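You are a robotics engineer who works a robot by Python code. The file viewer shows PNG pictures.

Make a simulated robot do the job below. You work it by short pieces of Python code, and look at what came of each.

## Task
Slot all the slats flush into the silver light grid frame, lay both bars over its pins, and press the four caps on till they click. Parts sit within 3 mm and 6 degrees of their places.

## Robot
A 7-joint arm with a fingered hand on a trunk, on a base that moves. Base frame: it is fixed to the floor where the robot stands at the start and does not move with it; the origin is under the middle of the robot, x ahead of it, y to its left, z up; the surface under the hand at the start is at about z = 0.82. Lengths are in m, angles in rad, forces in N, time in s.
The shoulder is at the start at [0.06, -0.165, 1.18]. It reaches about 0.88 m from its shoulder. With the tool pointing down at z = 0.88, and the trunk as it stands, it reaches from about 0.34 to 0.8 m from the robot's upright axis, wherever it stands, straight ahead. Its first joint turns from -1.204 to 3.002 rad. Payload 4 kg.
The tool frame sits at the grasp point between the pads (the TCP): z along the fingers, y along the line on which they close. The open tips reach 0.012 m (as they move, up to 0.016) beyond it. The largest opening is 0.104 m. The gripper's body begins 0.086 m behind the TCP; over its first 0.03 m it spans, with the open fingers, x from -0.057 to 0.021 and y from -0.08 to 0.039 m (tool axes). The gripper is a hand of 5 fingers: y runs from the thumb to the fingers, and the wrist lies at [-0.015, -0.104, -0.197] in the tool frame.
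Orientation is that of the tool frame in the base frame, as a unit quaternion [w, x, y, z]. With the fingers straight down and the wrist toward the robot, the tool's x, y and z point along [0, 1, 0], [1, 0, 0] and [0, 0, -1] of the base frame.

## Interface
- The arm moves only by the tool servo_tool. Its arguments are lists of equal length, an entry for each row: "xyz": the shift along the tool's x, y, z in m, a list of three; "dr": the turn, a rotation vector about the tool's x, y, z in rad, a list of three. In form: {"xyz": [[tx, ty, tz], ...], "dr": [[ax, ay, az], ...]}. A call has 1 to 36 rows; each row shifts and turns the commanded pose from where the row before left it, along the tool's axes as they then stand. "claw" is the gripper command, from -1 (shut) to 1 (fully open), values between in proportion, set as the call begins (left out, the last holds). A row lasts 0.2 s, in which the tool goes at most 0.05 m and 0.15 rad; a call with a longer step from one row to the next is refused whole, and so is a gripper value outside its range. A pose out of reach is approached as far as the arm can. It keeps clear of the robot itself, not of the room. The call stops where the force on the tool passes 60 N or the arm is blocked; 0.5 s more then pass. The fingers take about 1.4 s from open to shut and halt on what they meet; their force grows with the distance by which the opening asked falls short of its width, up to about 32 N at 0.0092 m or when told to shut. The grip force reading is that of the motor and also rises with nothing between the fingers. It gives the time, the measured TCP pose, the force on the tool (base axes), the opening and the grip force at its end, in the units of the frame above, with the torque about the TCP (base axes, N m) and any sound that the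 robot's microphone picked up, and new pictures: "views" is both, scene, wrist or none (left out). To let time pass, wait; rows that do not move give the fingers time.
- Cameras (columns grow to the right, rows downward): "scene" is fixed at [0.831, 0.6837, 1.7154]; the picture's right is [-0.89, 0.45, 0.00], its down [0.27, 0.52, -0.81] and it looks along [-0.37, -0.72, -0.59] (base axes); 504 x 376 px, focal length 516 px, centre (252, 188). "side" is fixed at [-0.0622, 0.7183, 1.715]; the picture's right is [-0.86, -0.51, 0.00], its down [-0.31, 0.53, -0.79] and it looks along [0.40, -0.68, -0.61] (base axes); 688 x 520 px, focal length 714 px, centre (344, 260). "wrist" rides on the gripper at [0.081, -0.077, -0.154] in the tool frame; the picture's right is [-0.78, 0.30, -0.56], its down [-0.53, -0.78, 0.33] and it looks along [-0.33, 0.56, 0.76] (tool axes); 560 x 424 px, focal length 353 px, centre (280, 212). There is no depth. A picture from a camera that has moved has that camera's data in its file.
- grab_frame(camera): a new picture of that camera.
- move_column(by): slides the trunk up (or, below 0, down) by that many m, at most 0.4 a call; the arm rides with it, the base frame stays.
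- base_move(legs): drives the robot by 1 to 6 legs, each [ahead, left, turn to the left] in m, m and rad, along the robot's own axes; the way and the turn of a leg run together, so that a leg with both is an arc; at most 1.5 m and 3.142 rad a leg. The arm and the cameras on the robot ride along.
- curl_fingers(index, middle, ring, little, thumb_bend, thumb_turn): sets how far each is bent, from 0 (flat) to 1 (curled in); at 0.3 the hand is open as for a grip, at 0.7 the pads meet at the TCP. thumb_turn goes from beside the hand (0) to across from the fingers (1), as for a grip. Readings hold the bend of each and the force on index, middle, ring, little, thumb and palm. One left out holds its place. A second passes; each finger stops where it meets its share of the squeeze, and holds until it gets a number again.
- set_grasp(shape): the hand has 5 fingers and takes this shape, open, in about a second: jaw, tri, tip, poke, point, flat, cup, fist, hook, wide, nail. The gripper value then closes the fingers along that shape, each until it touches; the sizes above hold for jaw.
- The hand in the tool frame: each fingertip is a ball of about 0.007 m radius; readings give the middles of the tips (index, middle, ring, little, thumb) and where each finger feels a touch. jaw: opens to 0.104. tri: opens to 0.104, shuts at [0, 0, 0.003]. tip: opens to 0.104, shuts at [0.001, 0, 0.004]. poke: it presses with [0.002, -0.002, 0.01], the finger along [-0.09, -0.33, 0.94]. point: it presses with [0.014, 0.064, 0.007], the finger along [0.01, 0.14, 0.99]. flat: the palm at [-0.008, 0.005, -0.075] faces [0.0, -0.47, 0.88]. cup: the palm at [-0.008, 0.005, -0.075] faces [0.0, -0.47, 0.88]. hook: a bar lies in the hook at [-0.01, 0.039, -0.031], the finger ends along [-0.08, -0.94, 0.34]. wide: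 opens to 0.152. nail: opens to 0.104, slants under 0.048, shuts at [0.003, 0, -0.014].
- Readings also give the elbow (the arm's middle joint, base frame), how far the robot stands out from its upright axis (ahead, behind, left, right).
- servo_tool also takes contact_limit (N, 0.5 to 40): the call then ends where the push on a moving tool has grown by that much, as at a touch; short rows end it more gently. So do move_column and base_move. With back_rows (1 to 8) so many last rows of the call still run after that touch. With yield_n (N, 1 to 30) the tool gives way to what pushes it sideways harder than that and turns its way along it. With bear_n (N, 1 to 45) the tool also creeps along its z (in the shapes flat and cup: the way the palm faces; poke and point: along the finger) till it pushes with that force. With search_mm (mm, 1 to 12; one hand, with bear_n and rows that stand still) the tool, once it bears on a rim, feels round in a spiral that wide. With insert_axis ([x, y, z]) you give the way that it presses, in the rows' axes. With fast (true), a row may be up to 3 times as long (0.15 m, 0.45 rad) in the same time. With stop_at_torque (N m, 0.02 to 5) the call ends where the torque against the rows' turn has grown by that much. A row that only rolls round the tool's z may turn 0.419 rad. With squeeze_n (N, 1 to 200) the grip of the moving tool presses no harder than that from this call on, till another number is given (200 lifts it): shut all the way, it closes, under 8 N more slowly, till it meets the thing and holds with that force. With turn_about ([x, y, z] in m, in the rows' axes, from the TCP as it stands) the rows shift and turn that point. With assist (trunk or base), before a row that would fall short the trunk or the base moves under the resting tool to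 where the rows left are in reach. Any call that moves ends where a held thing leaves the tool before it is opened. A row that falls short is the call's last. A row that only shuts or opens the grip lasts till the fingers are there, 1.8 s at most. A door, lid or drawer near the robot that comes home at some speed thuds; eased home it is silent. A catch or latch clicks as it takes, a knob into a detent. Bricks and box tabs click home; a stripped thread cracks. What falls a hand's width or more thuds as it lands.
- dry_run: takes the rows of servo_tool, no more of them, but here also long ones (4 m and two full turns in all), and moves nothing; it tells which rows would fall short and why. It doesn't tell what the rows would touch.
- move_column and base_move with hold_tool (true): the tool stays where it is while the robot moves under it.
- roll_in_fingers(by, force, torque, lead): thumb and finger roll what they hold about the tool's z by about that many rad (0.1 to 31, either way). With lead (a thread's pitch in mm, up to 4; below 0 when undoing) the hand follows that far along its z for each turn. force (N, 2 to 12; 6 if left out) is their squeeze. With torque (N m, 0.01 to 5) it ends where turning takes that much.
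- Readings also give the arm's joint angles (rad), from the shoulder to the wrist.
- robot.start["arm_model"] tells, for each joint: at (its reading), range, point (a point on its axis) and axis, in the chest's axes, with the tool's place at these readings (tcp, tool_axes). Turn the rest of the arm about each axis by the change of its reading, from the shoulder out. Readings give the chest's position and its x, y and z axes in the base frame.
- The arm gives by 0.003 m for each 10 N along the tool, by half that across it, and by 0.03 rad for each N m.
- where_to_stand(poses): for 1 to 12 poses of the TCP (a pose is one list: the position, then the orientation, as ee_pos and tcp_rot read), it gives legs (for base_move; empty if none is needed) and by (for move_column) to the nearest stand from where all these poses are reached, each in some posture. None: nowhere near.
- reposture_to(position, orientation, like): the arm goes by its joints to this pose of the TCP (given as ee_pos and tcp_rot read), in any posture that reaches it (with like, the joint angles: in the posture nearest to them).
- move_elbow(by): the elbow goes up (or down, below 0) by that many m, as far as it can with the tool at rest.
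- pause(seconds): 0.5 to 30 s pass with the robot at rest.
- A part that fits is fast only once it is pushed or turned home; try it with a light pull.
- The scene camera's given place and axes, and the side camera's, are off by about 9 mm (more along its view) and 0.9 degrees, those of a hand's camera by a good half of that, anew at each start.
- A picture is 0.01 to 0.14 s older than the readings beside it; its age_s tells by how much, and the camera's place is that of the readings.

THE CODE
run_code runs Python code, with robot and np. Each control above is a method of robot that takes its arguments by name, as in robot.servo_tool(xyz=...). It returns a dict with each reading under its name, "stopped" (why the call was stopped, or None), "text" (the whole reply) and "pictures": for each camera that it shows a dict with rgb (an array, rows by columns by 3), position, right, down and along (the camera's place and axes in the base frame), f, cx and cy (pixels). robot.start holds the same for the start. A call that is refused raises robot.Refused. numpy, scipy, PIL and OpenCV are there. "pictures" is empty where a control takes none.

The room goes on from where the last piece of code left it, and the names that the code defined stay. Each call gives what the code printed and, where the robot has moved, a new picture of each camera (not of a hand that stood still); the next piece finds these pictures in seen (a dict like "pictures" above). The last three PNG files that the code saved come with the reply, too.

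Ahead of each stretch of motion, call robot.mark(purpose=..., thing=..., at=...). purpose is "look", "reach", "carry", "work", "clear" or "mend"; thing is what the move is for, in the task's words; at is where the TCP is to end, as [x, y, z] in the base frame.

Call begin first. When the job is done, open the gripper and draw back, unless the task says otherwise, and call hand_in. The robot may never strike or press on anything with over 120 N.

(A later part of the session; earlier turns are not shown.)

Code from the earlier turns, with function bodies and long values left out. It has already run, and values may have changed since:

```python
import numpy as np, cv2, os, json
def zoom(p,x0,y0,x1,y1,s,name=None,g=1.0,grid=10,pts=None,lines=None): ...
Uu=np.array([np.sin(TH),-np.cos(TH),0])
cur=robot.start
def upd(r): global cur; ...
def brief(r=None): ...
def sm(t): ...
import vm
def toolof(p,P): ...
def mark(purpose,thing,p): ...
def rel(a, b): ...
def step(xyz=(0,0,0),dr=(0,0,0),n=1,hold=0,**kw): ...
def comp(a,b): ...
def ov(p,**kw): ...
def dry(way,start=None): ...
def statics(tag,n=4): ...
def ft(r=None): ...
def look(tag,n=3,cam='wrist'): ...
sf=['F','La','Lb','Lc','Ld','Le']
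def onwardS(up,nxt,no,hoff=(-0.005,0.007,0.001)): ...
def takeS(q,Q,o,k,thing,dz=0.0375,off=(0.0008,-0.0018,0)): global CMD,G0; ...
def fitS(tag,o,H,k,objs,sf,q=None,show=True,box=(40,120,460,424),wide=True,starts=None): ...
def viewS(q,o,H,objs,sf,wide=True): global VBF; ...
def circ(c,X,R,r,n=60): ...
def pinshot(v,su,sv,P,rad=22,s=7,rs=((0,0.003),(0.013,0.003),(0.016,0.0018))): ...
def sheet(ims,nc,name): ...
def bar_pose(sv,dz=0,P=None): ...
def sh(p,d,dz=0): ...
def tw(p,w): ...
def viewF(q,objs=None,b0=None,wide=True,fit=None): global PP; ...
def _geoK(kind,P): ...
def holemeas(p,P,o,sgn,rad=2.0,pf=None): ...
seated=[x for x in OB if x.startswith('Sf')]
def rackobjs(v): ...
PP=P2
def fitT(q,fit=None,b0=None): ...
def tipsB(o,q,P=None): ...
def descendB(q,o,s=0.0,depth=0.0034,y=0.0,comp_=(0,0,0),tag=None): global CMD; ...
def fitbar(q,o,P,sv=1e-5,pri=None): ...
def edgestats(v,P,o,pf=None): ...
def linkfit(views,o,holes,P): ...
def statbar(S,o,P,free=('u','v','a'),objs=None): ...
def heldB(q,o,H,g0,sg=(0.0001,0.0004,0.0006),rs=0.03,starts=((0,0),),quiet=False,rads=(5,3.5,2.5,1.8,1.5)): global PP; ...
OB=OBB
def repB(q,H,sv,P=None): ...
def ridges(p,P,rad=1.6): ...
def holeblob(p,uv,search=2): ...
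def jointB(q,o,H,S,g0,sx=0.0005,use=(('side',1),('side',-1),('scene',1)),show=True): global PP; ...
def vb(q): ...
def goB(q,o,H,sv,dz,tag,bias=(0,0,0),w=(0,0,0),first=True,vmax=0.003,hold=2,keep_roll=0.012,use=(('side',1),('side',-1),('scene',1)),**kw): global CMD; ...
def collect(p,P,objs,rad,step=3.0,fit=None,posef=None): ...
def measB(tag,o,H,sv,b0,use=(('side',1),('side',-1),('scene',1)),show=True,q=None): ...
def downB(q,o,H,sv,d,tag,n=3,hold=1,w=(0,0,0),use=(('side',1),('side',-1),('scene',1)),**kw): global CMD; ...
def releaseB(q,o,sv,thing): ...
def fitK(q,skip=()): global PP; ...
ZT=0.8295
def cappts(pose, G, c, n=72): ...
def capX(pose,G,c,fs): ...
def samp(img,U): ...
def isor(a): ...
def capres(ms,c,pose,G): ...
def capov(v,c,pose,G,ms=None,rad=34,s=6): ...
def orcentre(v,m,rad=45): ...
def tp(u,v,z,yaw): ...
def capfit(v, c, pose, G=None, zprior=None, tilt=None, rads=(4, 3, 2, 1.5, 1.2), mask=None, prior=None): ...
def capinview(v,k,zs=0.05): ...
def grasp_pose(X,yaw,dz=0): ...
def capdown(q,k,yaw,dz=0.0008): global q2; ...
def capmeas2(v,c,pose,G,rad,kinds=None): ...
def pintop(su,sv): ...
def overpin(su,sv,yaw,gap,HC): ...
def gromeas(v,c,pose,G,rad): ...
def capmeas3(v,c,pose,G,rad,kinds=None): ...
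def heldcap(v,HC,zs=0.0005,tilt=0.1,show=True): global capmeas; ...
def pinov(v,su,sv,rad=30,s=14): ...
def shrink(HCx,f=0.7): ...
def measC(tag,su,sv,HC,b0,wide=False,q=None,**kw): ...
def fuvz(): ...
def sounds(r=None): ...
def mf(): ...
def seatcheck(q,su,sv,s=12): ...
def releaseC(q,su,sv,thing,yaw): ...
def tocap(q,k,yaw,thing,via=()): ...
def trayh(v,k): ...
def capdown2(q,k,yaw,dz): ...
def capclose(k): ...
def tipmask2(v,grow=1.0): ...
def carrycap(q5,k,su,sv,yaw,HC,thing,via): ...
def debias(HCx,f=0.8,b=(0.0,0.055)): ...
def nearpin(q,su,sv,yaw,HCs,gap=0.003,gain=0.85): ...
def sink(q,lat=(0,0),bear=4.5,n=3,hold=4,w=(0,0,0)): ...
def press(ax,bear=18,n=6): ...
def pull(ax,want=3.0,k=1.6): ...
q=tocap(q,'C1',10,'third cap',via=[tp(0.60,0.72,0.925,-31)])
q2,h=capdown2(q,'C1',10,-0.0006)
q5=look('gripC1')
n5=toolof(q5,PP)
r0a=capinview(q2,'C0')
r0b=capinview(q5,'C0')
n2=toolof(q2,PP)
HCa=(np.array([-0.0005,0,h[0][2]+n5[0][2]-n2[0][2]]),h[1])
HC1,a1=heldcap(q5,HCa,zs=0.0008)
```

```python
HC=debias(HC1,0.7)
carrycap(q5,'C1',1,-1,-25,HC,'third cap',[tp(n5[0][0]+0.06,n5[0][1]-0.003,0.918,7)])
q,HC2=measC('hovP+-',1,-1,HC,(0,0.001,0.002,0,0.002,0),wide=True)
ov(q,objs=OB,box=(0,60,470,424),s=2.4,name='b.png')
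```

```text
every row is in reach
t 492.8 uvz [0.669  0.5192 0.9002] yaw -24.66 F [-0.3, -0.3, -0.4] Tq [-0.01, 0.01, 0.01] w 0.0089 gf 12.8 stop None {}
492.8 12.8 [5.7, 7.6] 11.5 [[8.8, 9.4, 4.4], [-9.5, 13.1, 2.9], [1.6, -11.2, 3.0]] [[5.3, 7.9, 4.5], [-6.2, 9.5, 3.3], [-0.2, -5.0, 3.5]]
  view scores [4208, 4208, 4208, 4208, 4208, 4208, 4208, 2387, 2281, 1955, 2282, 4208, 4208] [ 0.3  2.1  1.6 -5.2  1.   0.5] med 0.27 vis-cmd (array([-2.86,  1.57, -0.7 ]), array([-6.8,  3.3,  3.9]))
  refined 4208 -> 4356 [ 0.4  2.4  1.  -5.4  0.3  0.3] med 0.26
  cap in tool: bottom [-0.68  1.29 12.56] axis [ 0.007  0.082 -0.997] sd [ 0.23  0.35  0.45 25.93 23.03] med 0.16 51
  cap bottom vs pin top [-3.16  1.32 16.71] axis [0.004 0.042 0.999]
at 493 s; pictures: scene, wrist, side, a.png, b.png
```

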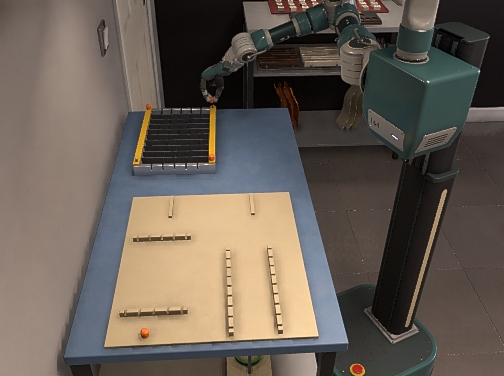

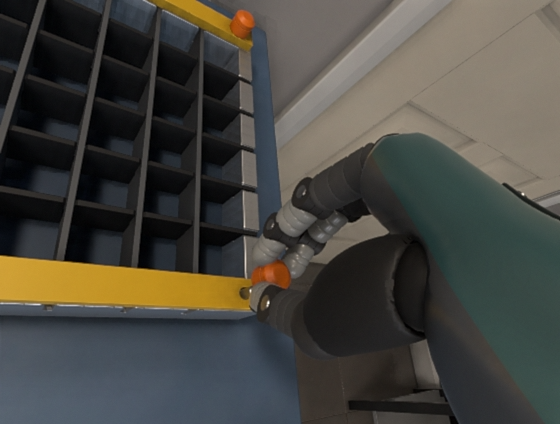

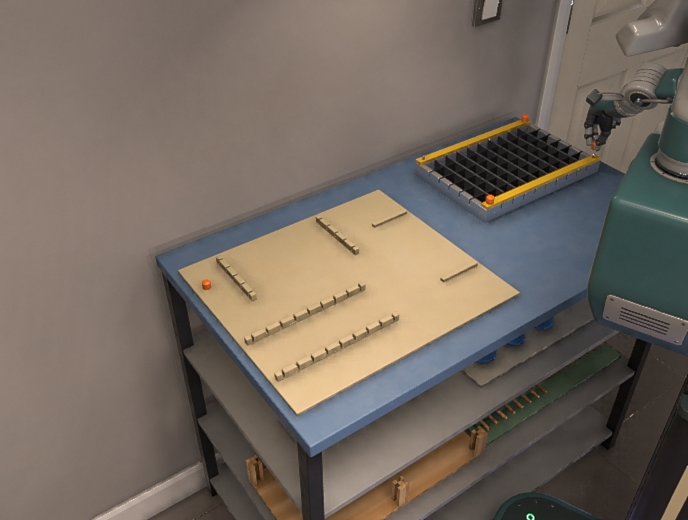

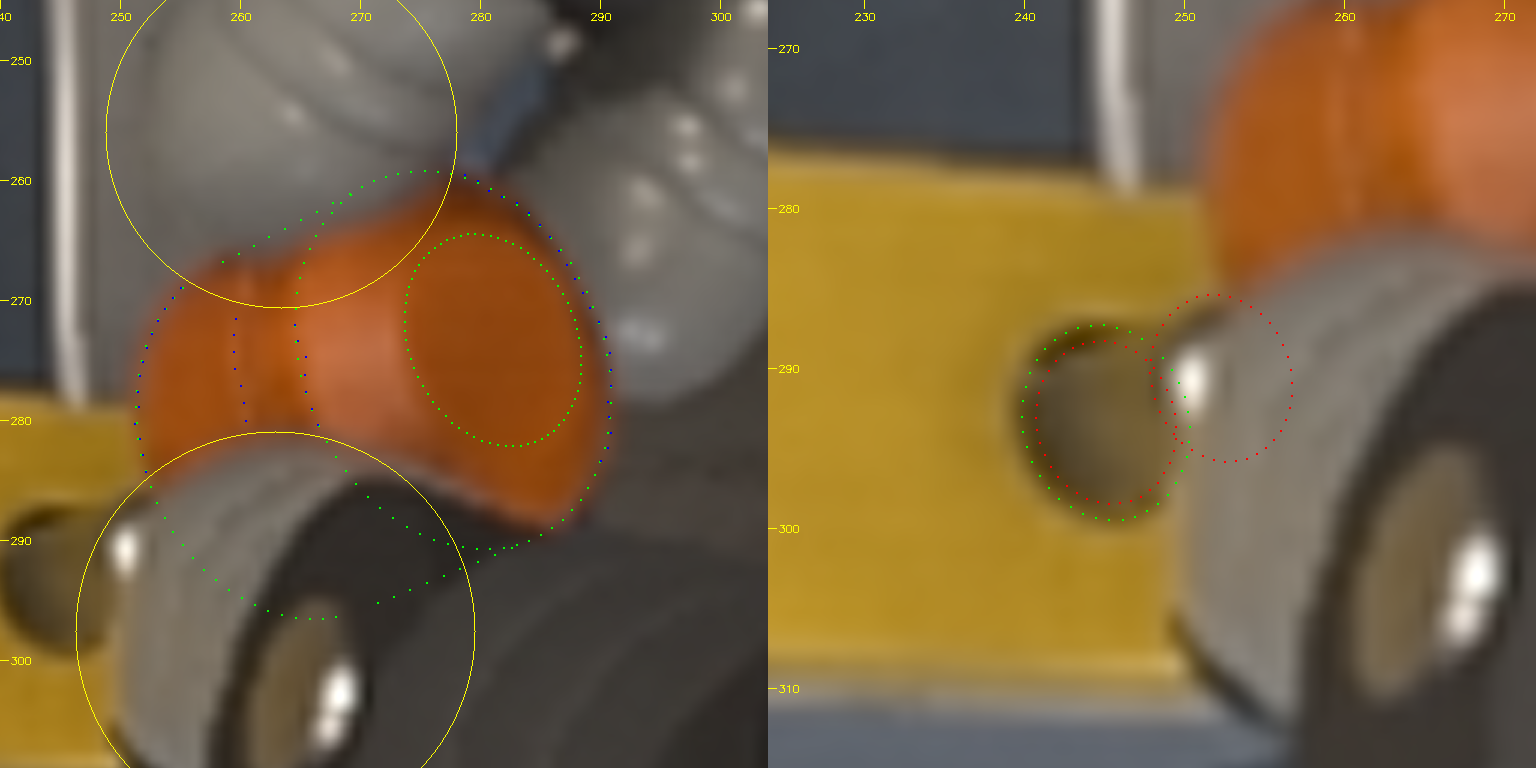

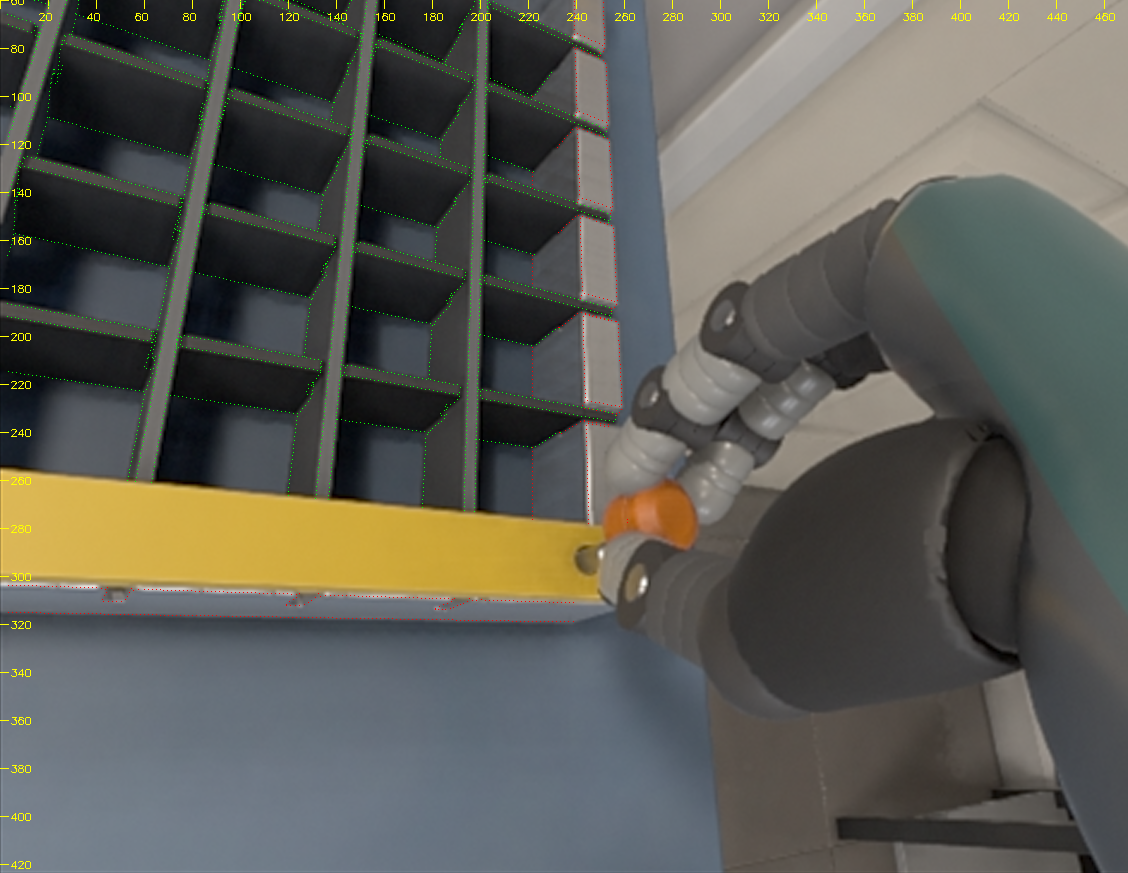

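```python
sheet([seatcheck(q,1,1,s=14),zoom(q,214,0,270,56,14,None,0.7)],2,'b.png')
HCs=debias(HC2)
nearpin(q,1,-1,-25,HCs)
q,HC3=measC('nearP+-',1,-1,HC,vb(q))
```

```text
cap 1 1 vs seat on bar [ 0.23 -0.14  0.14] [0.1  0.19 0.17] med 0.30 86
  step (array([  2.87,  -1.15, -13.65]), array([-13.5,  20.2,  -3.5]))
t 494.3 uvz [0.6724 0.5184 0.8861] yaw -25.18 F [0.4, 0.5, 0.6] Tq [0.01, 0.03, -0.02] w 0.01 gf 13.0 stop None {}
494.3 13.0 [5.1, 8.4] 11.9 [[8.8, 9.4, 4.4], [-9.5, 13.1, 2.9], [0.1, -10.2, 2.0]] [[5.3, 8.0, 4.4], [-6.5, 9.3, 4.7], [-1.1, -4.6, 3.4]]
  view scores [4114, 4114, 4114, 4114, 4114, 4114, 4114] [-0.8  1.8  1.6 -3.8  2.  -2.9] med 0.25 vis-cmd (array([ 1.08,  0.17, -0.99]), array([-3.5, -3.3, -4.9]))
  refined 4114 -> 4132 [-1.   1.6  1.5 -2.7  1.6 -3. ] med 0.25
  cap in tool: bottom [-0.66  1.26 12.35] axis [-0.012  0.077 -0.997] sd [ 0.25  0.38  0.46 30.92 24.72] med 0.19 51
  cap bottom vs pin top [0.42 0.07 2.26] axis [0.035 0.046 0.998]
at 494 s; pictures: scene, wrist, side, b.png, a.png
```

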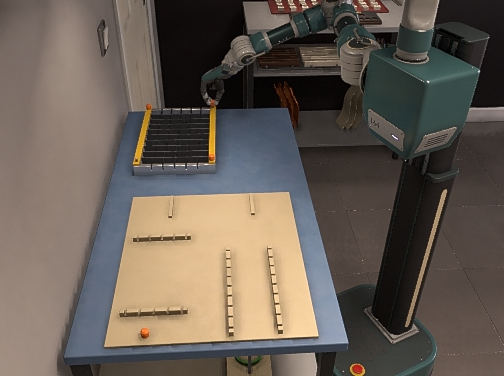

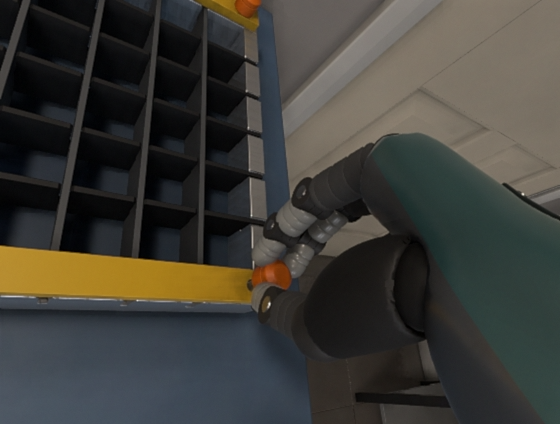

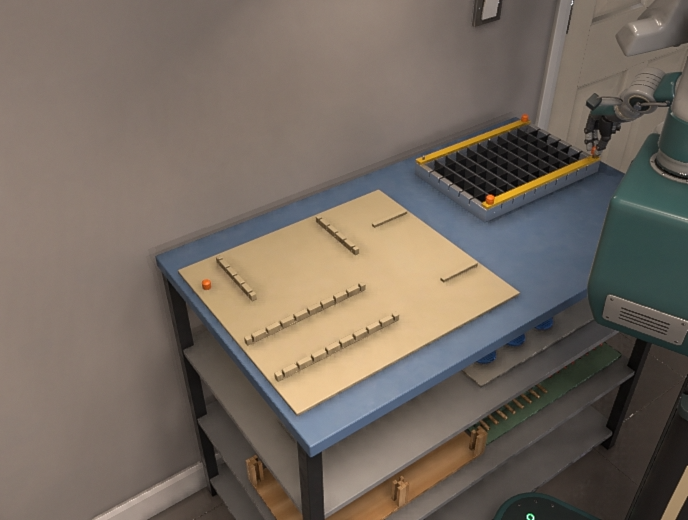

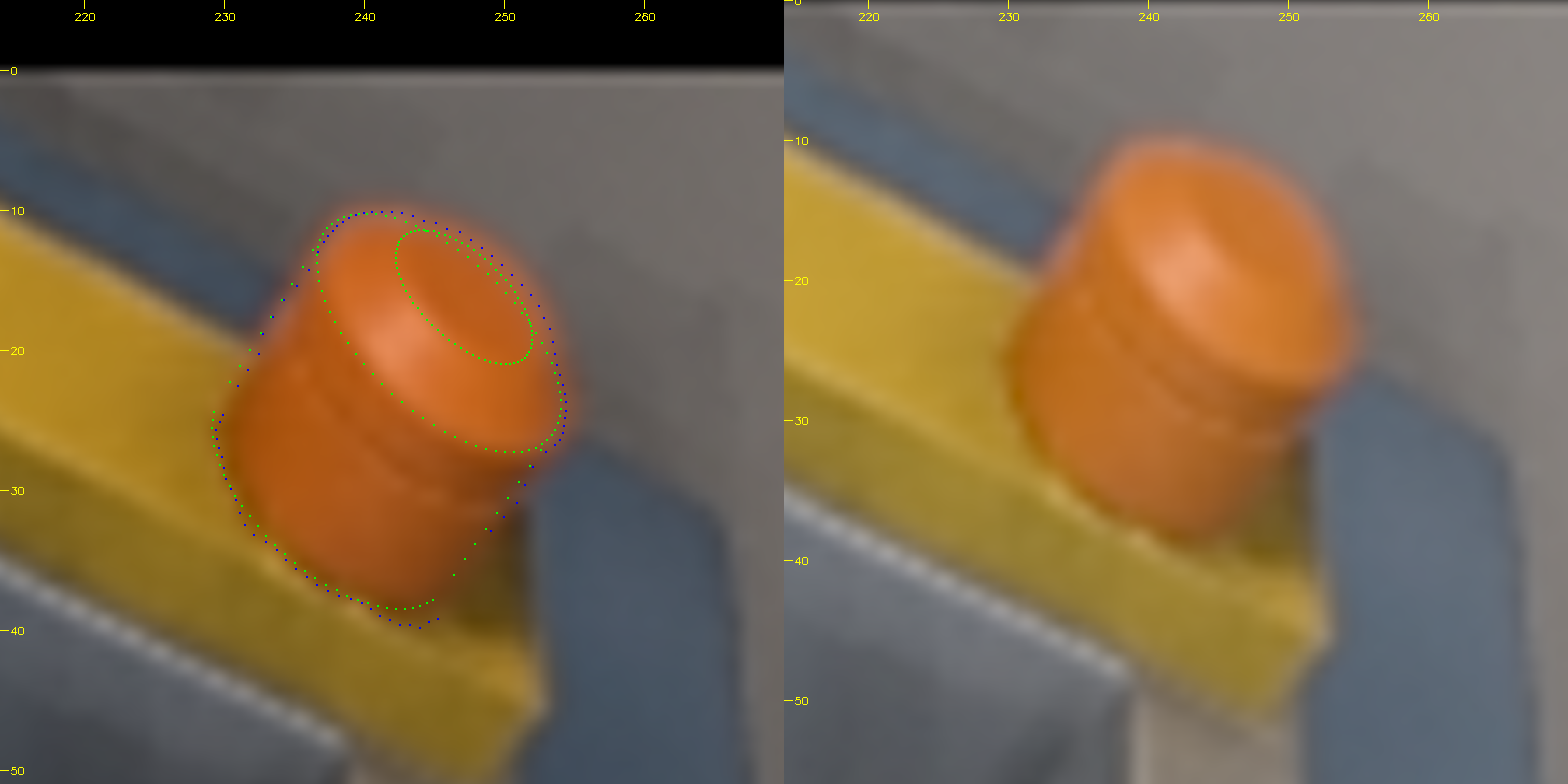

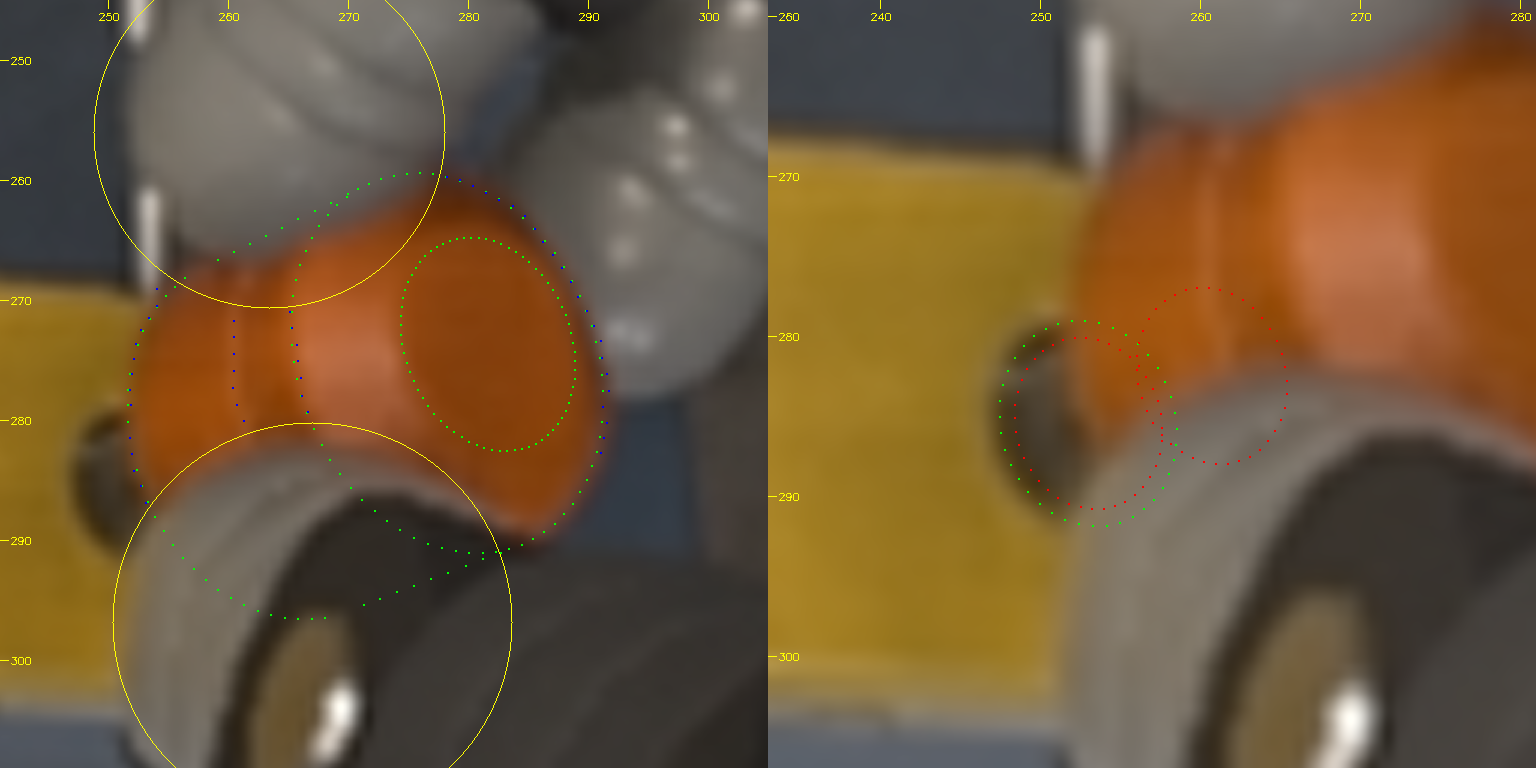

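```python
mark('work','third cap',overpin(1,-1,-25,-0.009,HC)[0])
ax=sink(q,(-0.0004,-0.0001),n=2,hold=6)
q,HC4=measC('onP+-',1,-1,HC,vb(q))
F=vm.opose('F',PP);d=F[1].T@(comp(toolof(q,PP),HC4)[0]-pintop(1,-1))
if d[2]<-0.005 and np.hypot(*mf()[:2])<3.5:
    hd=press(ax);qp=look('pressP+-')
    if hd:
        pull(ax);qq=look('pullP+-');sheet([zoom(v,225,245,305,315,6,None,0.8) for v in (q,qp,qq)],3,'b.png')
```

```text
t 496.2 uvz [0.6723 0.5178 0.885 ] yaw -25.08 F [-0.5, 0.4, 5.5] Tq [0.0, 0.03, -0.01] w 0.0104 gf 13.5 stop None {}
496.2 13.5 [5.7, 9.3] 12.6 [[9.2, 11.0, 3.2], [-9.5, 13.1, 2.9], [0.0, -10.2, 1.7]] [[5.0, 7.9, 4.2], [-6.2, 9.9, 3.6], [-0.8, -4.6, 3.7]]
  F uvz [-0.2 -0.6  5.5] mean [0.4 0.3 4.8] []
  view scores [4133, 4133, 4133, 4133, 4133, 4133, 4133] [-0.9  0.5  1.5 -3.5  1.2 -2.9] med 0.26 vis-cmd (array([ 0.93,  0.48, -2.01]), array([-0.2, -4.3, -5.9]))
  refined 4133 -> 4137 [-0.9  0.5  1.6 -3.6  1.1 -2.9] med 0.26
  cap in tool: bottom [-1.21  1.27 12.24] axis [ 0.024  0.124 -0.992] sd [ 0.24  0.33  0.46 21.67 14.86] med 0.15 59
  cap bottom vs pin top [0.89 0.23 1.34] axis [0.022 0.101 0.995]
at 496 s; pictures: scene, wrist, side, a.png
```

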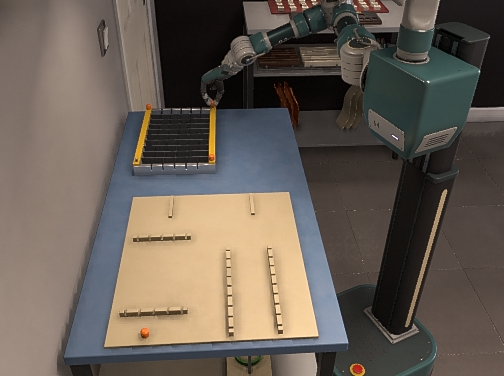

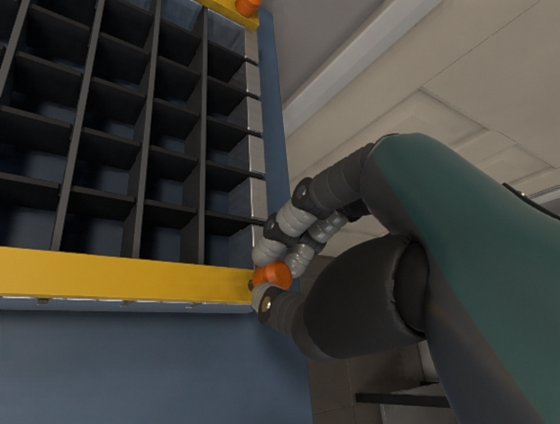

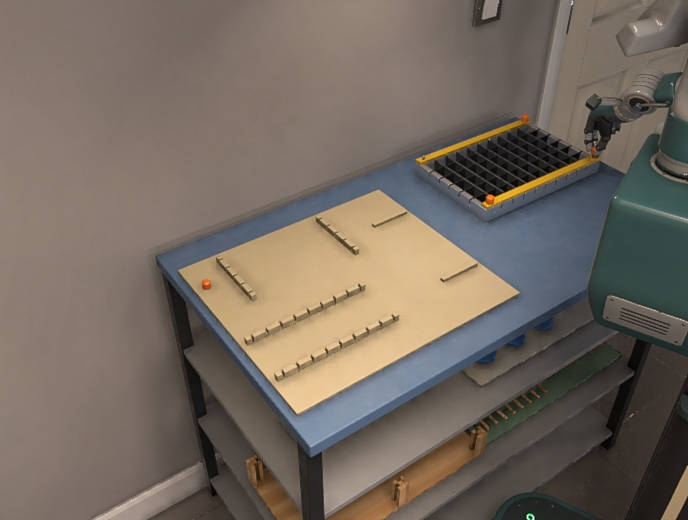

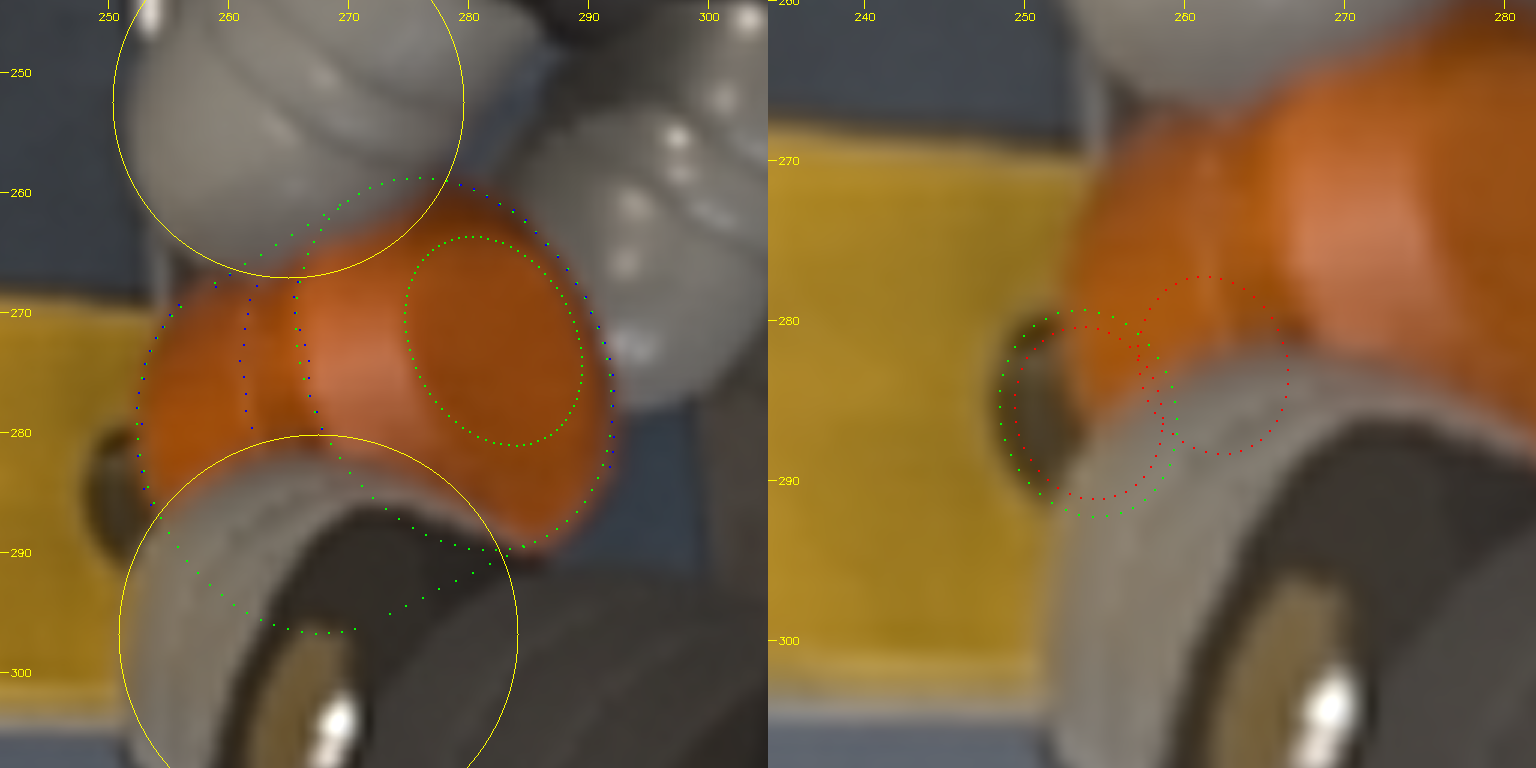

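```python
ax=sink(q,(-0.0021,-0.0006),bear=3.0,n=4,hold=5)
q,HC4=measC('onP+-b',1,-1,HC,vb(q))
```

```text
t 498.4 uvz [0.6704 0.5166 0.8779] yaw -25.29 F [-0.9, -1.0, 1.2] Tq [-0.04, 0.0, -0.01] w 0.0104 gf 13.1 stop None {}
498.4 13.1 [5.2, 9.2] 11.8 [[9.2, 11.0, 3.2], [-9.5, 13.1, 2.9], [0.7, -11.1, 2.2]] [[5.8, 8.3, 3.9], [-6.9, 9.6, 4.4], [-0.1, -4.7, 2.6]]
  F uvz [ 1.3 -0.4  1.2] mean [0.5 0.1 0.3] []
  view scores [3677, 3677, 3458, 3677, 1619, 3677, 1619] [ 0.5  2.3  1.7 -3.6  1.9 -0.9] med 0.28 vis-cmd (array([-0.87, -0.42, -9.09]), array([-2.1, -4.2, -5.3]))
  refined 3677 -> 3648 [ 0.3  2.3  1.7 -3.5  1.2 -1.5] med 0.29
  cap in tool: bottom [-1.09  0.96 12.14] axis [ 0.024  0.112 -0.993] sd [ 0.24  0.33  0.45 21.49 16.05] med 0.19 60
  cap bottom vs pin top [-1.25 -0.99 -5.66] axis [0.016 0.093 0.996]
at 498 s; pictures: scene, wrist, side, a.png
```

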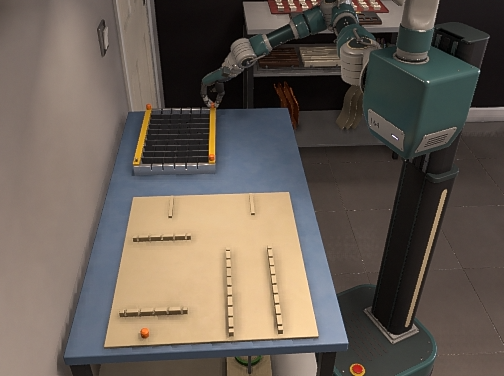

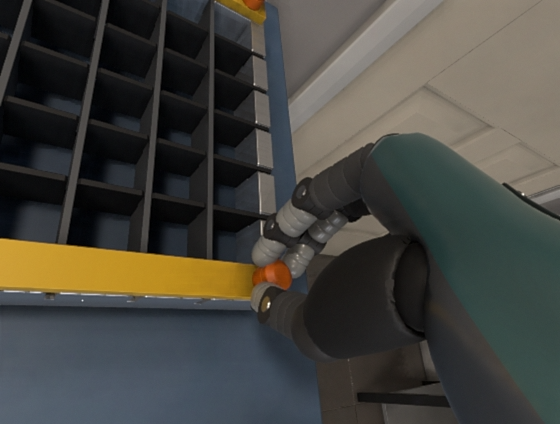

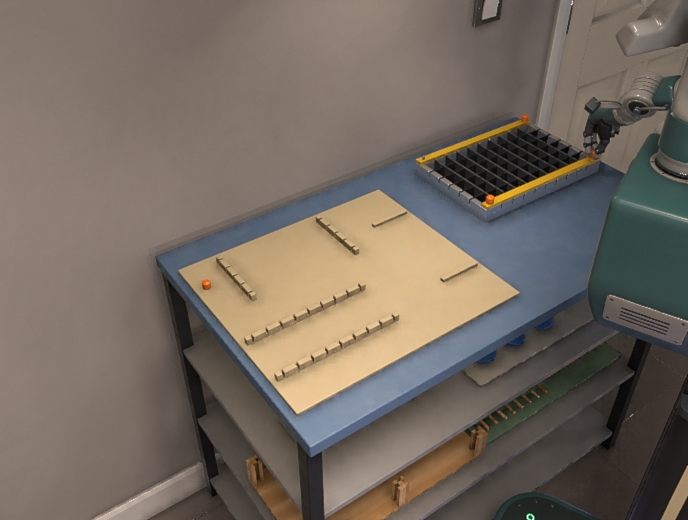

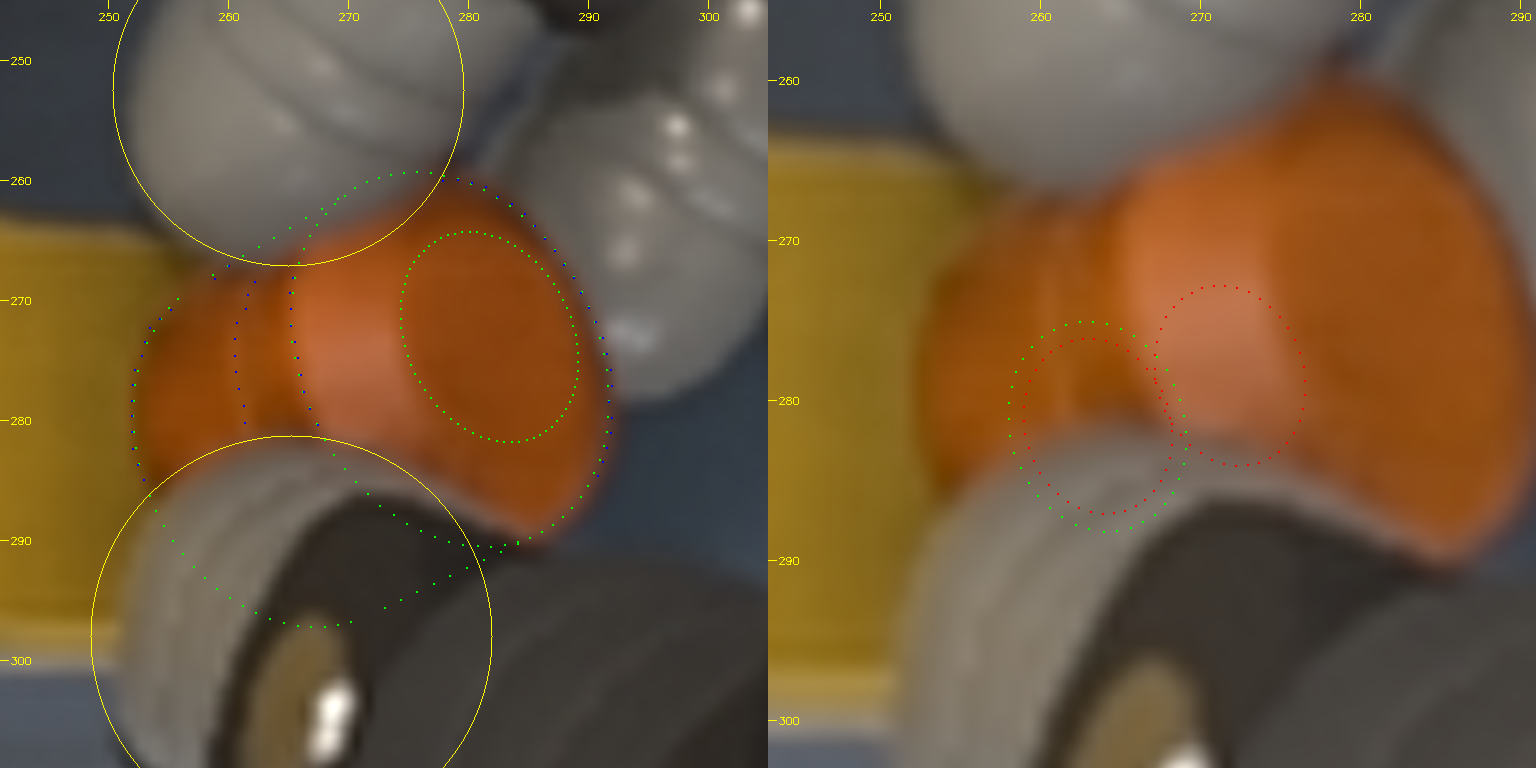

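```python
hd=press(ax);qp=look('pressP+-')
if hd:
    pull(ax);qq=look('pullP+-');sheet([zoom(v,225,245,305,315,6,None,0.8) for v in (q,qp,qq)],3,'b.png')
```

```text
t 500.1 uvz [0.6703 0.5173 0.8708] yaw -24.93 F [-1.3, -1.7, 14.5] Tq [-0.08, 0.0, 0.0] w 0.012 gf 13.0 stop None {'heard': 'snap'}
500.1 13.0 [5.1, 11.8] 12.4 [[8.6, 8.3, 3.4], [-9.1, 12.7, 2.2], [0.7, -11.1, 2.2]] [[3.4, 6.2, 2.3], [-7.2, 9.8, 2.0], [-0.1, -6.4, 0.7]]
  F uvz [ 2.1 -0.5 14.5] mean [ 1.6 -0.5 12.2] ['heard: snap']
t 501.9 uvz [0.6689 0.517  0.8741] yaw -24.93 F [0.3, -2.3, -3.1] Tq [-0.03, 0.01, -0.02] w 0.0082 gf 12.3 stop None {}
501.9 12.3 [5.6, 10.5] 10.4 [[8.4, 8.9, 4.7], [-10.4, 14.1, 2.7], [-0.1, -10.4, 3.3]] [[4.0, 7.9, 2.7], [-7.0, 10.4, 2.8], [-1.8, -4.6, 3.3]]
  lifted 10.9 F [ 2.   1.2 -3.1] mean [ 1.9  0.7 -3. ] [] rose 3.3
at 502 s; pictures: scene, wrist, side, b.png
```

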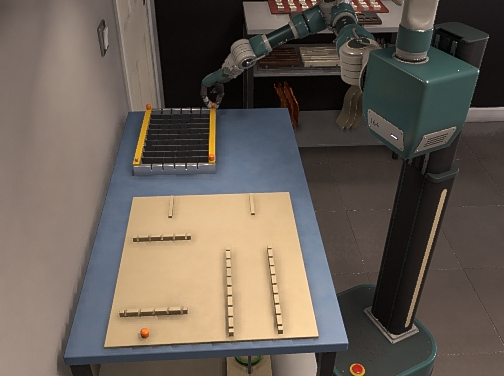

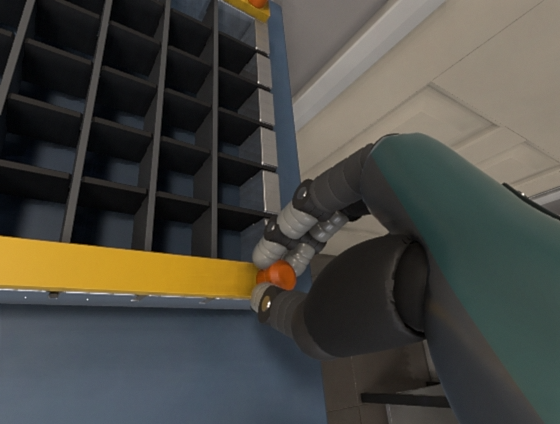

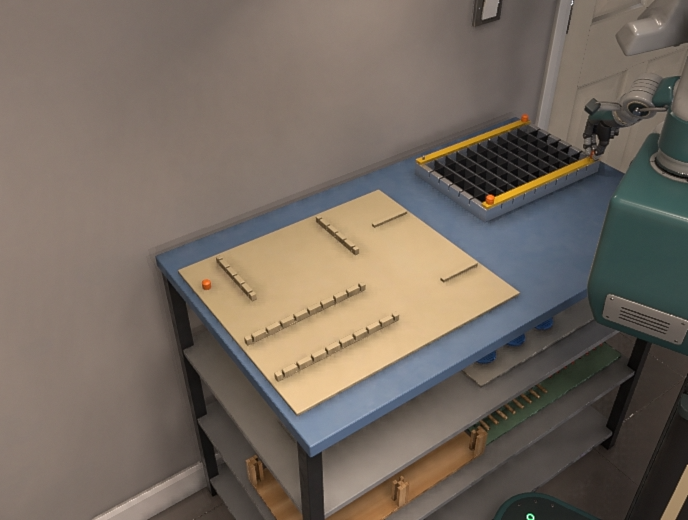

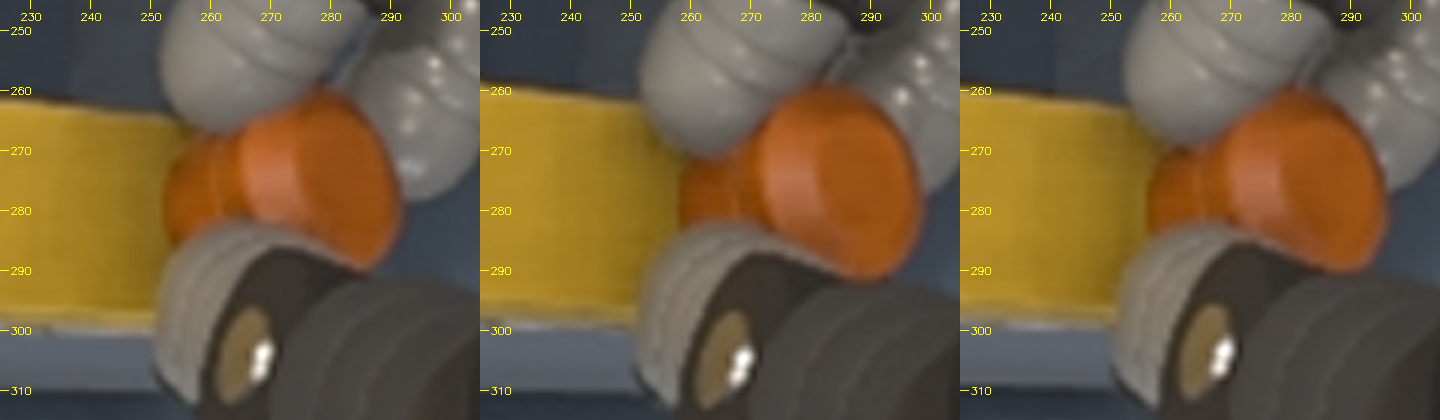

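```python
for j in range(6): PP[f"{qq['tag']}.{j}"]=0.0
q=releaseC(qq,1,-1,'third cap',-25)
sheet([seatcheck(q,1,-1,s=13),seatcheck(q,1,1,s=13)],2,'a.png')
S3=statics('cap3',12)
now=toolof(q,PP)
for d in (-0.07,-0.10,-0.13):
    for yaw in (10,25):
        X=[PP['C0.u'],PP['C0.v'],ZT]
        print(d,yaw,dry([tp(0.3,0.58,0.93,0)]+[sh(p,d) for p in (grasp_pose(X,yaw,0.06),grasp_pose(X,yaw,-0.003),tp(0.345,0.743,0.92,0),tp(0.345,0.743,0.865,0))],now))
print(cur['stands out'],cur['robot x, y, heading'])
```

```text
t 503.4 uvz [0.6693 0.5162 0.8758] yaw -24.93 F [-0.2, -0.4, 0.6] Tq [-0.01, -0.01, 0.04] w 0.0258 gf 0.1 stop None {}
503.4 0.1 [0.0, 0.0] 0.0 [[7.6, 21.3, 4.3], [-9.3, 20.5, 3.6], [-0.4, -21.3, 3.1]] 
[ 0.4 -0.   0.6] []
t 505.0 uvz [0.6705 0.5143 0.9152] yaw -25.07 F [0.5, -0.6, -0.3] Tq [0.0, -0.03, -0.01] w 0.0257 gf 0.1 stop None {}
  view scores [4826, 2799, 4826, 2141, 4826, 4826, 4826, 2799, 4826, 2141, 2102, 4826, 4826] [-2.   1.8  0.3 -3.4  0.5 -2.3] med 0.29 vis-cmd (array([ 1.07, -0.21,  1.7 ]), array([-1.3, -0.4, -4.7]))
  refined 4525 -> 4628 [-1.4  2.1  0.7 -5.   2.4 -1.4] med 0.24
  cap 1 -1 vs seat on bar [-0.02 -0.19  1.07] [0.18 0.09 0.36] med 0.15 74
  cap 1 -1 vs seat on bar [-0.02 -0.19  1.07] [0.18 0.09 0.36] med 0.15 74
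  cap 1 1 vs seat on bar [ 0.13 -0.09  0.36] [0.1  0.19 0.19] med 0.31 83
-0.07 10 every row is in reach
-0.07 25 every row is in reach
-0.1 10 every row is in reach
-0.1 25 every row is in reach
-0.13 10 every row is in reach
-0.13 25 every row is in reach
[0.322, 0.24, 0.24, 0.719] [-0.0683, -0.1585, -0.004]
at 505 s; pictures: scene, wrist, side, a.png
```

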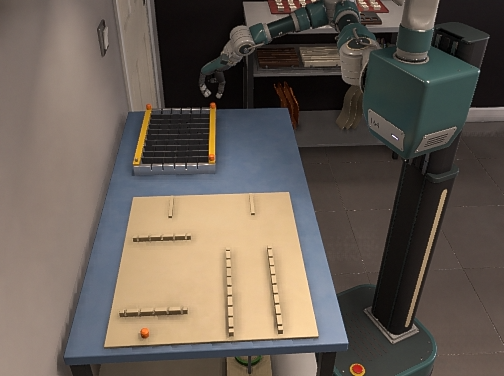

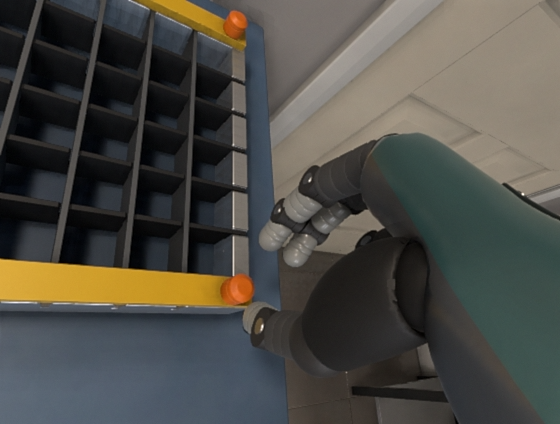

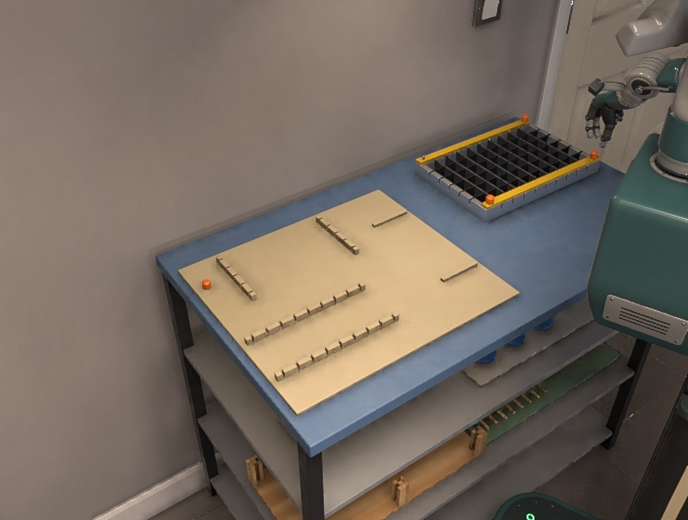

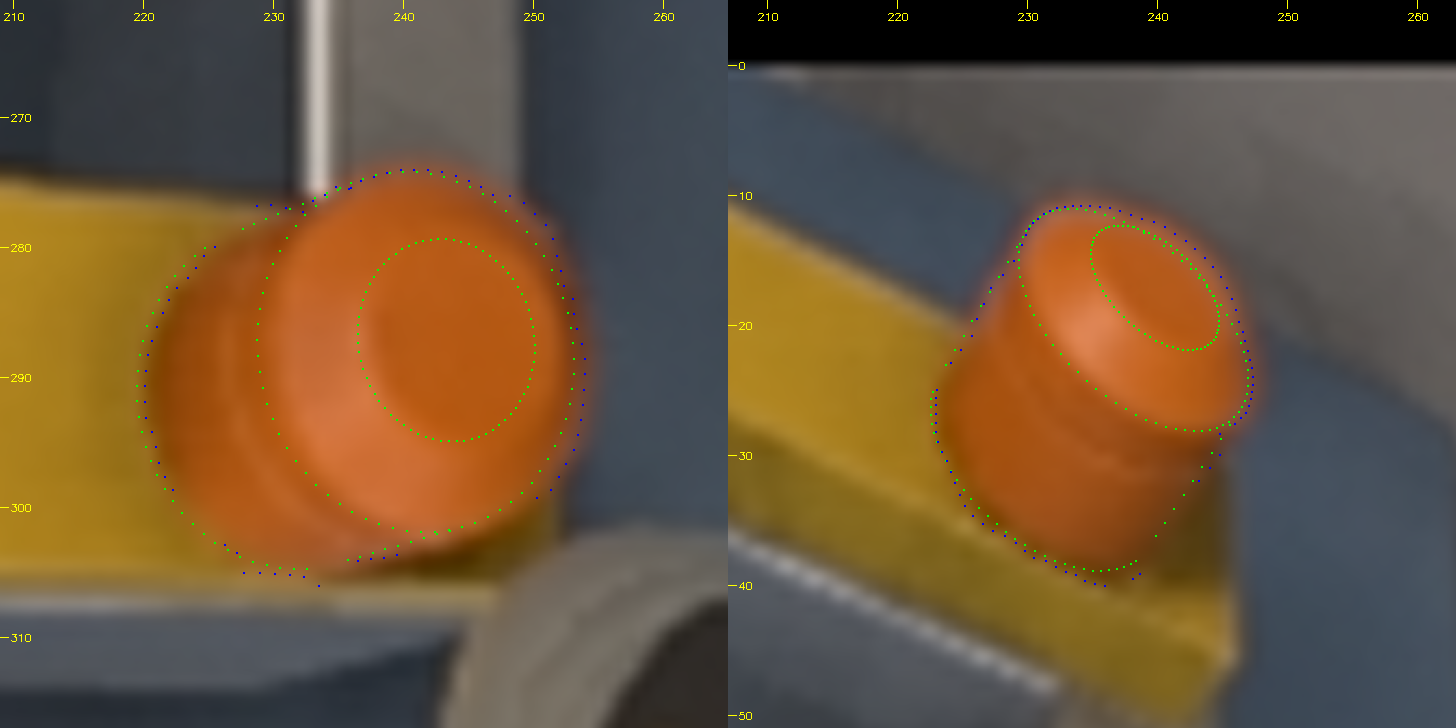

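```python
X=[PP['C0.u'],PP['C0.v'],ZT];mark('reach','last cap',grasp_pose(X,20)[0])
d=-0.085*Uu
upd(robot.base_move(legs=[[float(d[0]),float(d[1]),0]]));brief();print(cur['robot x, y, heading'],sounds())
q=look('slid2');q['tops']=True;CMD=toolof(q,PP)
viewF(q,objs=OB,b0=(-0.001,0.002,0.001,-0.003,0.001,-0.001),wide=True,fit=sf+seated)
ov(q,objs=OB,box=(0,0,470,424),s=2.2,name='a.png')
```

```text
t 506.5 uvz [0.5871 0.5153 0.916 ] yaw -25.18 F [-0.8, 0.3, 0.8] Tq [0.01, 0.0, 0.02] w 0.0257 gf 0.0 stop None {}
[-0.0344, -0.0813, -0.011] []
  view scores [5105, 5105, 2620, 5105, 5105, 5105, 5105, 5105, 2511, 2624, 2736, 5105, 5105] [ 0.2  2.4  2.1 -6.1  1.1 -2. ] med 0.28 vis-cmd (array([0.06, 1.3 , 1.75]), array([-6.1,  1.1, -2. ]))
at 507 s; pictures: scene, wrist, side, a.png
```

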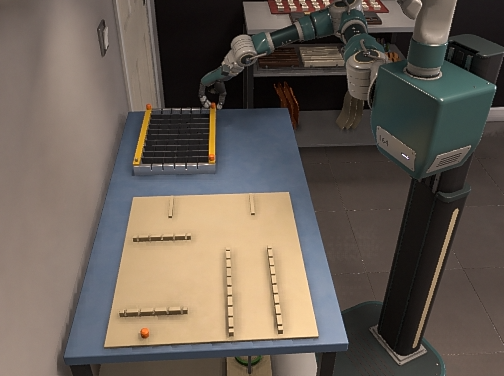

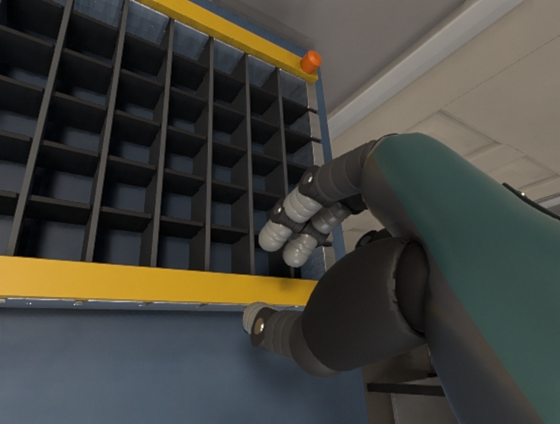

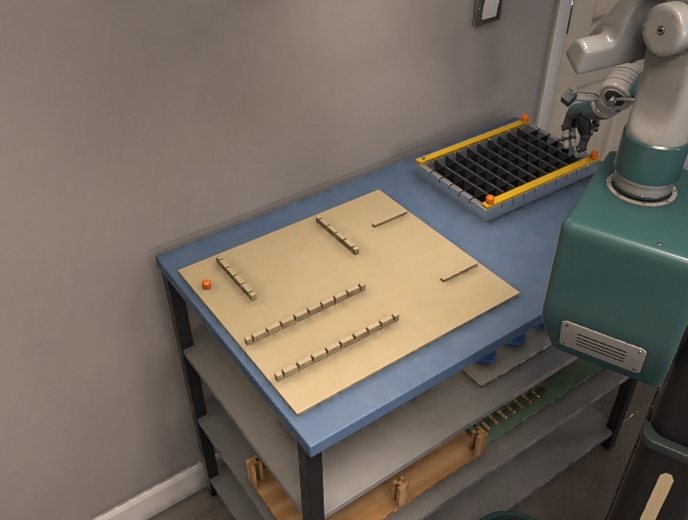

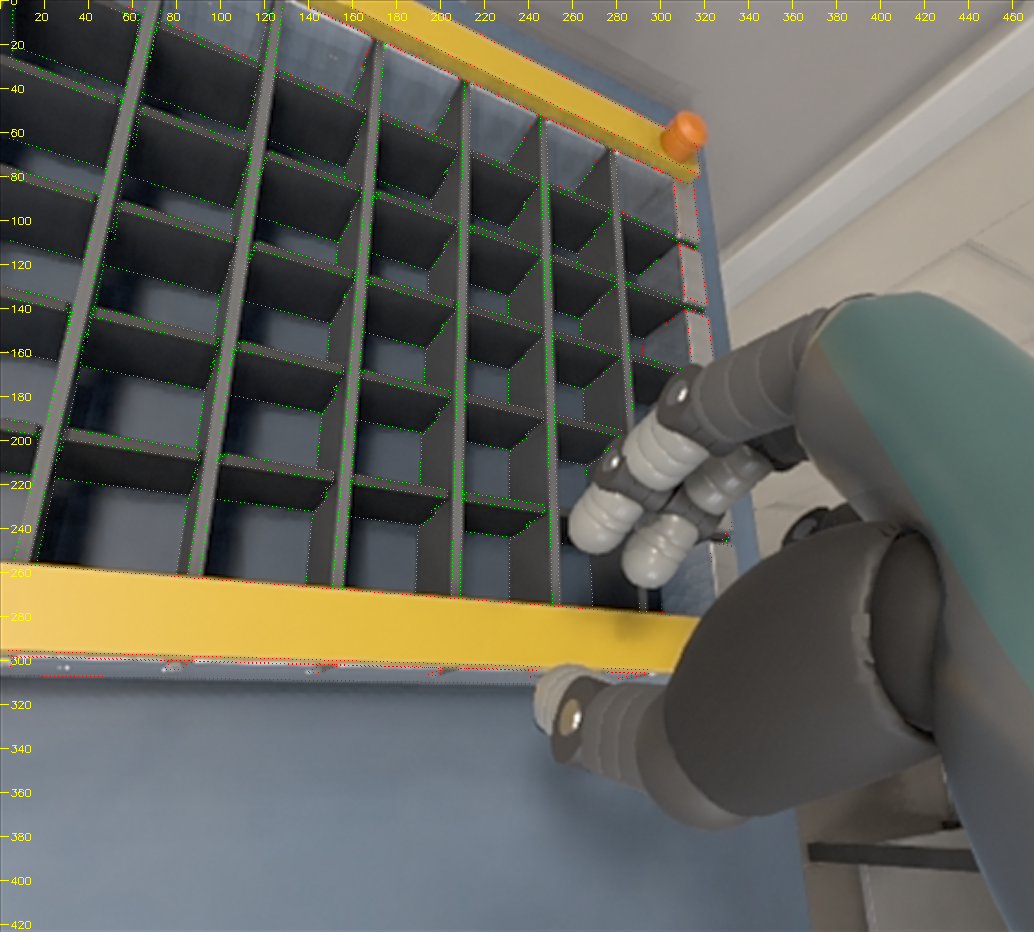

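```python
q=tocap(q,'C0',15,'last cap',via=[tp(0.50,0.53,0.925,-21)])
```

```text
every row is in reach
t 512.0 uvz [-0.2599  0.6513  0.8772] yaw 15.16 F [-0.6, 0.1, 0.5] Tq [-0.02, 0.0, -0.02] w 0.0257 gf 0.1 stop None {}
   C0 [-0.2625  0.6565  0.8316] [-0.08  5.39 46.63] [0.21 0.36 0.69] 0.08 89
at 512 s; pictures: scene, wrist, side, a.png
```

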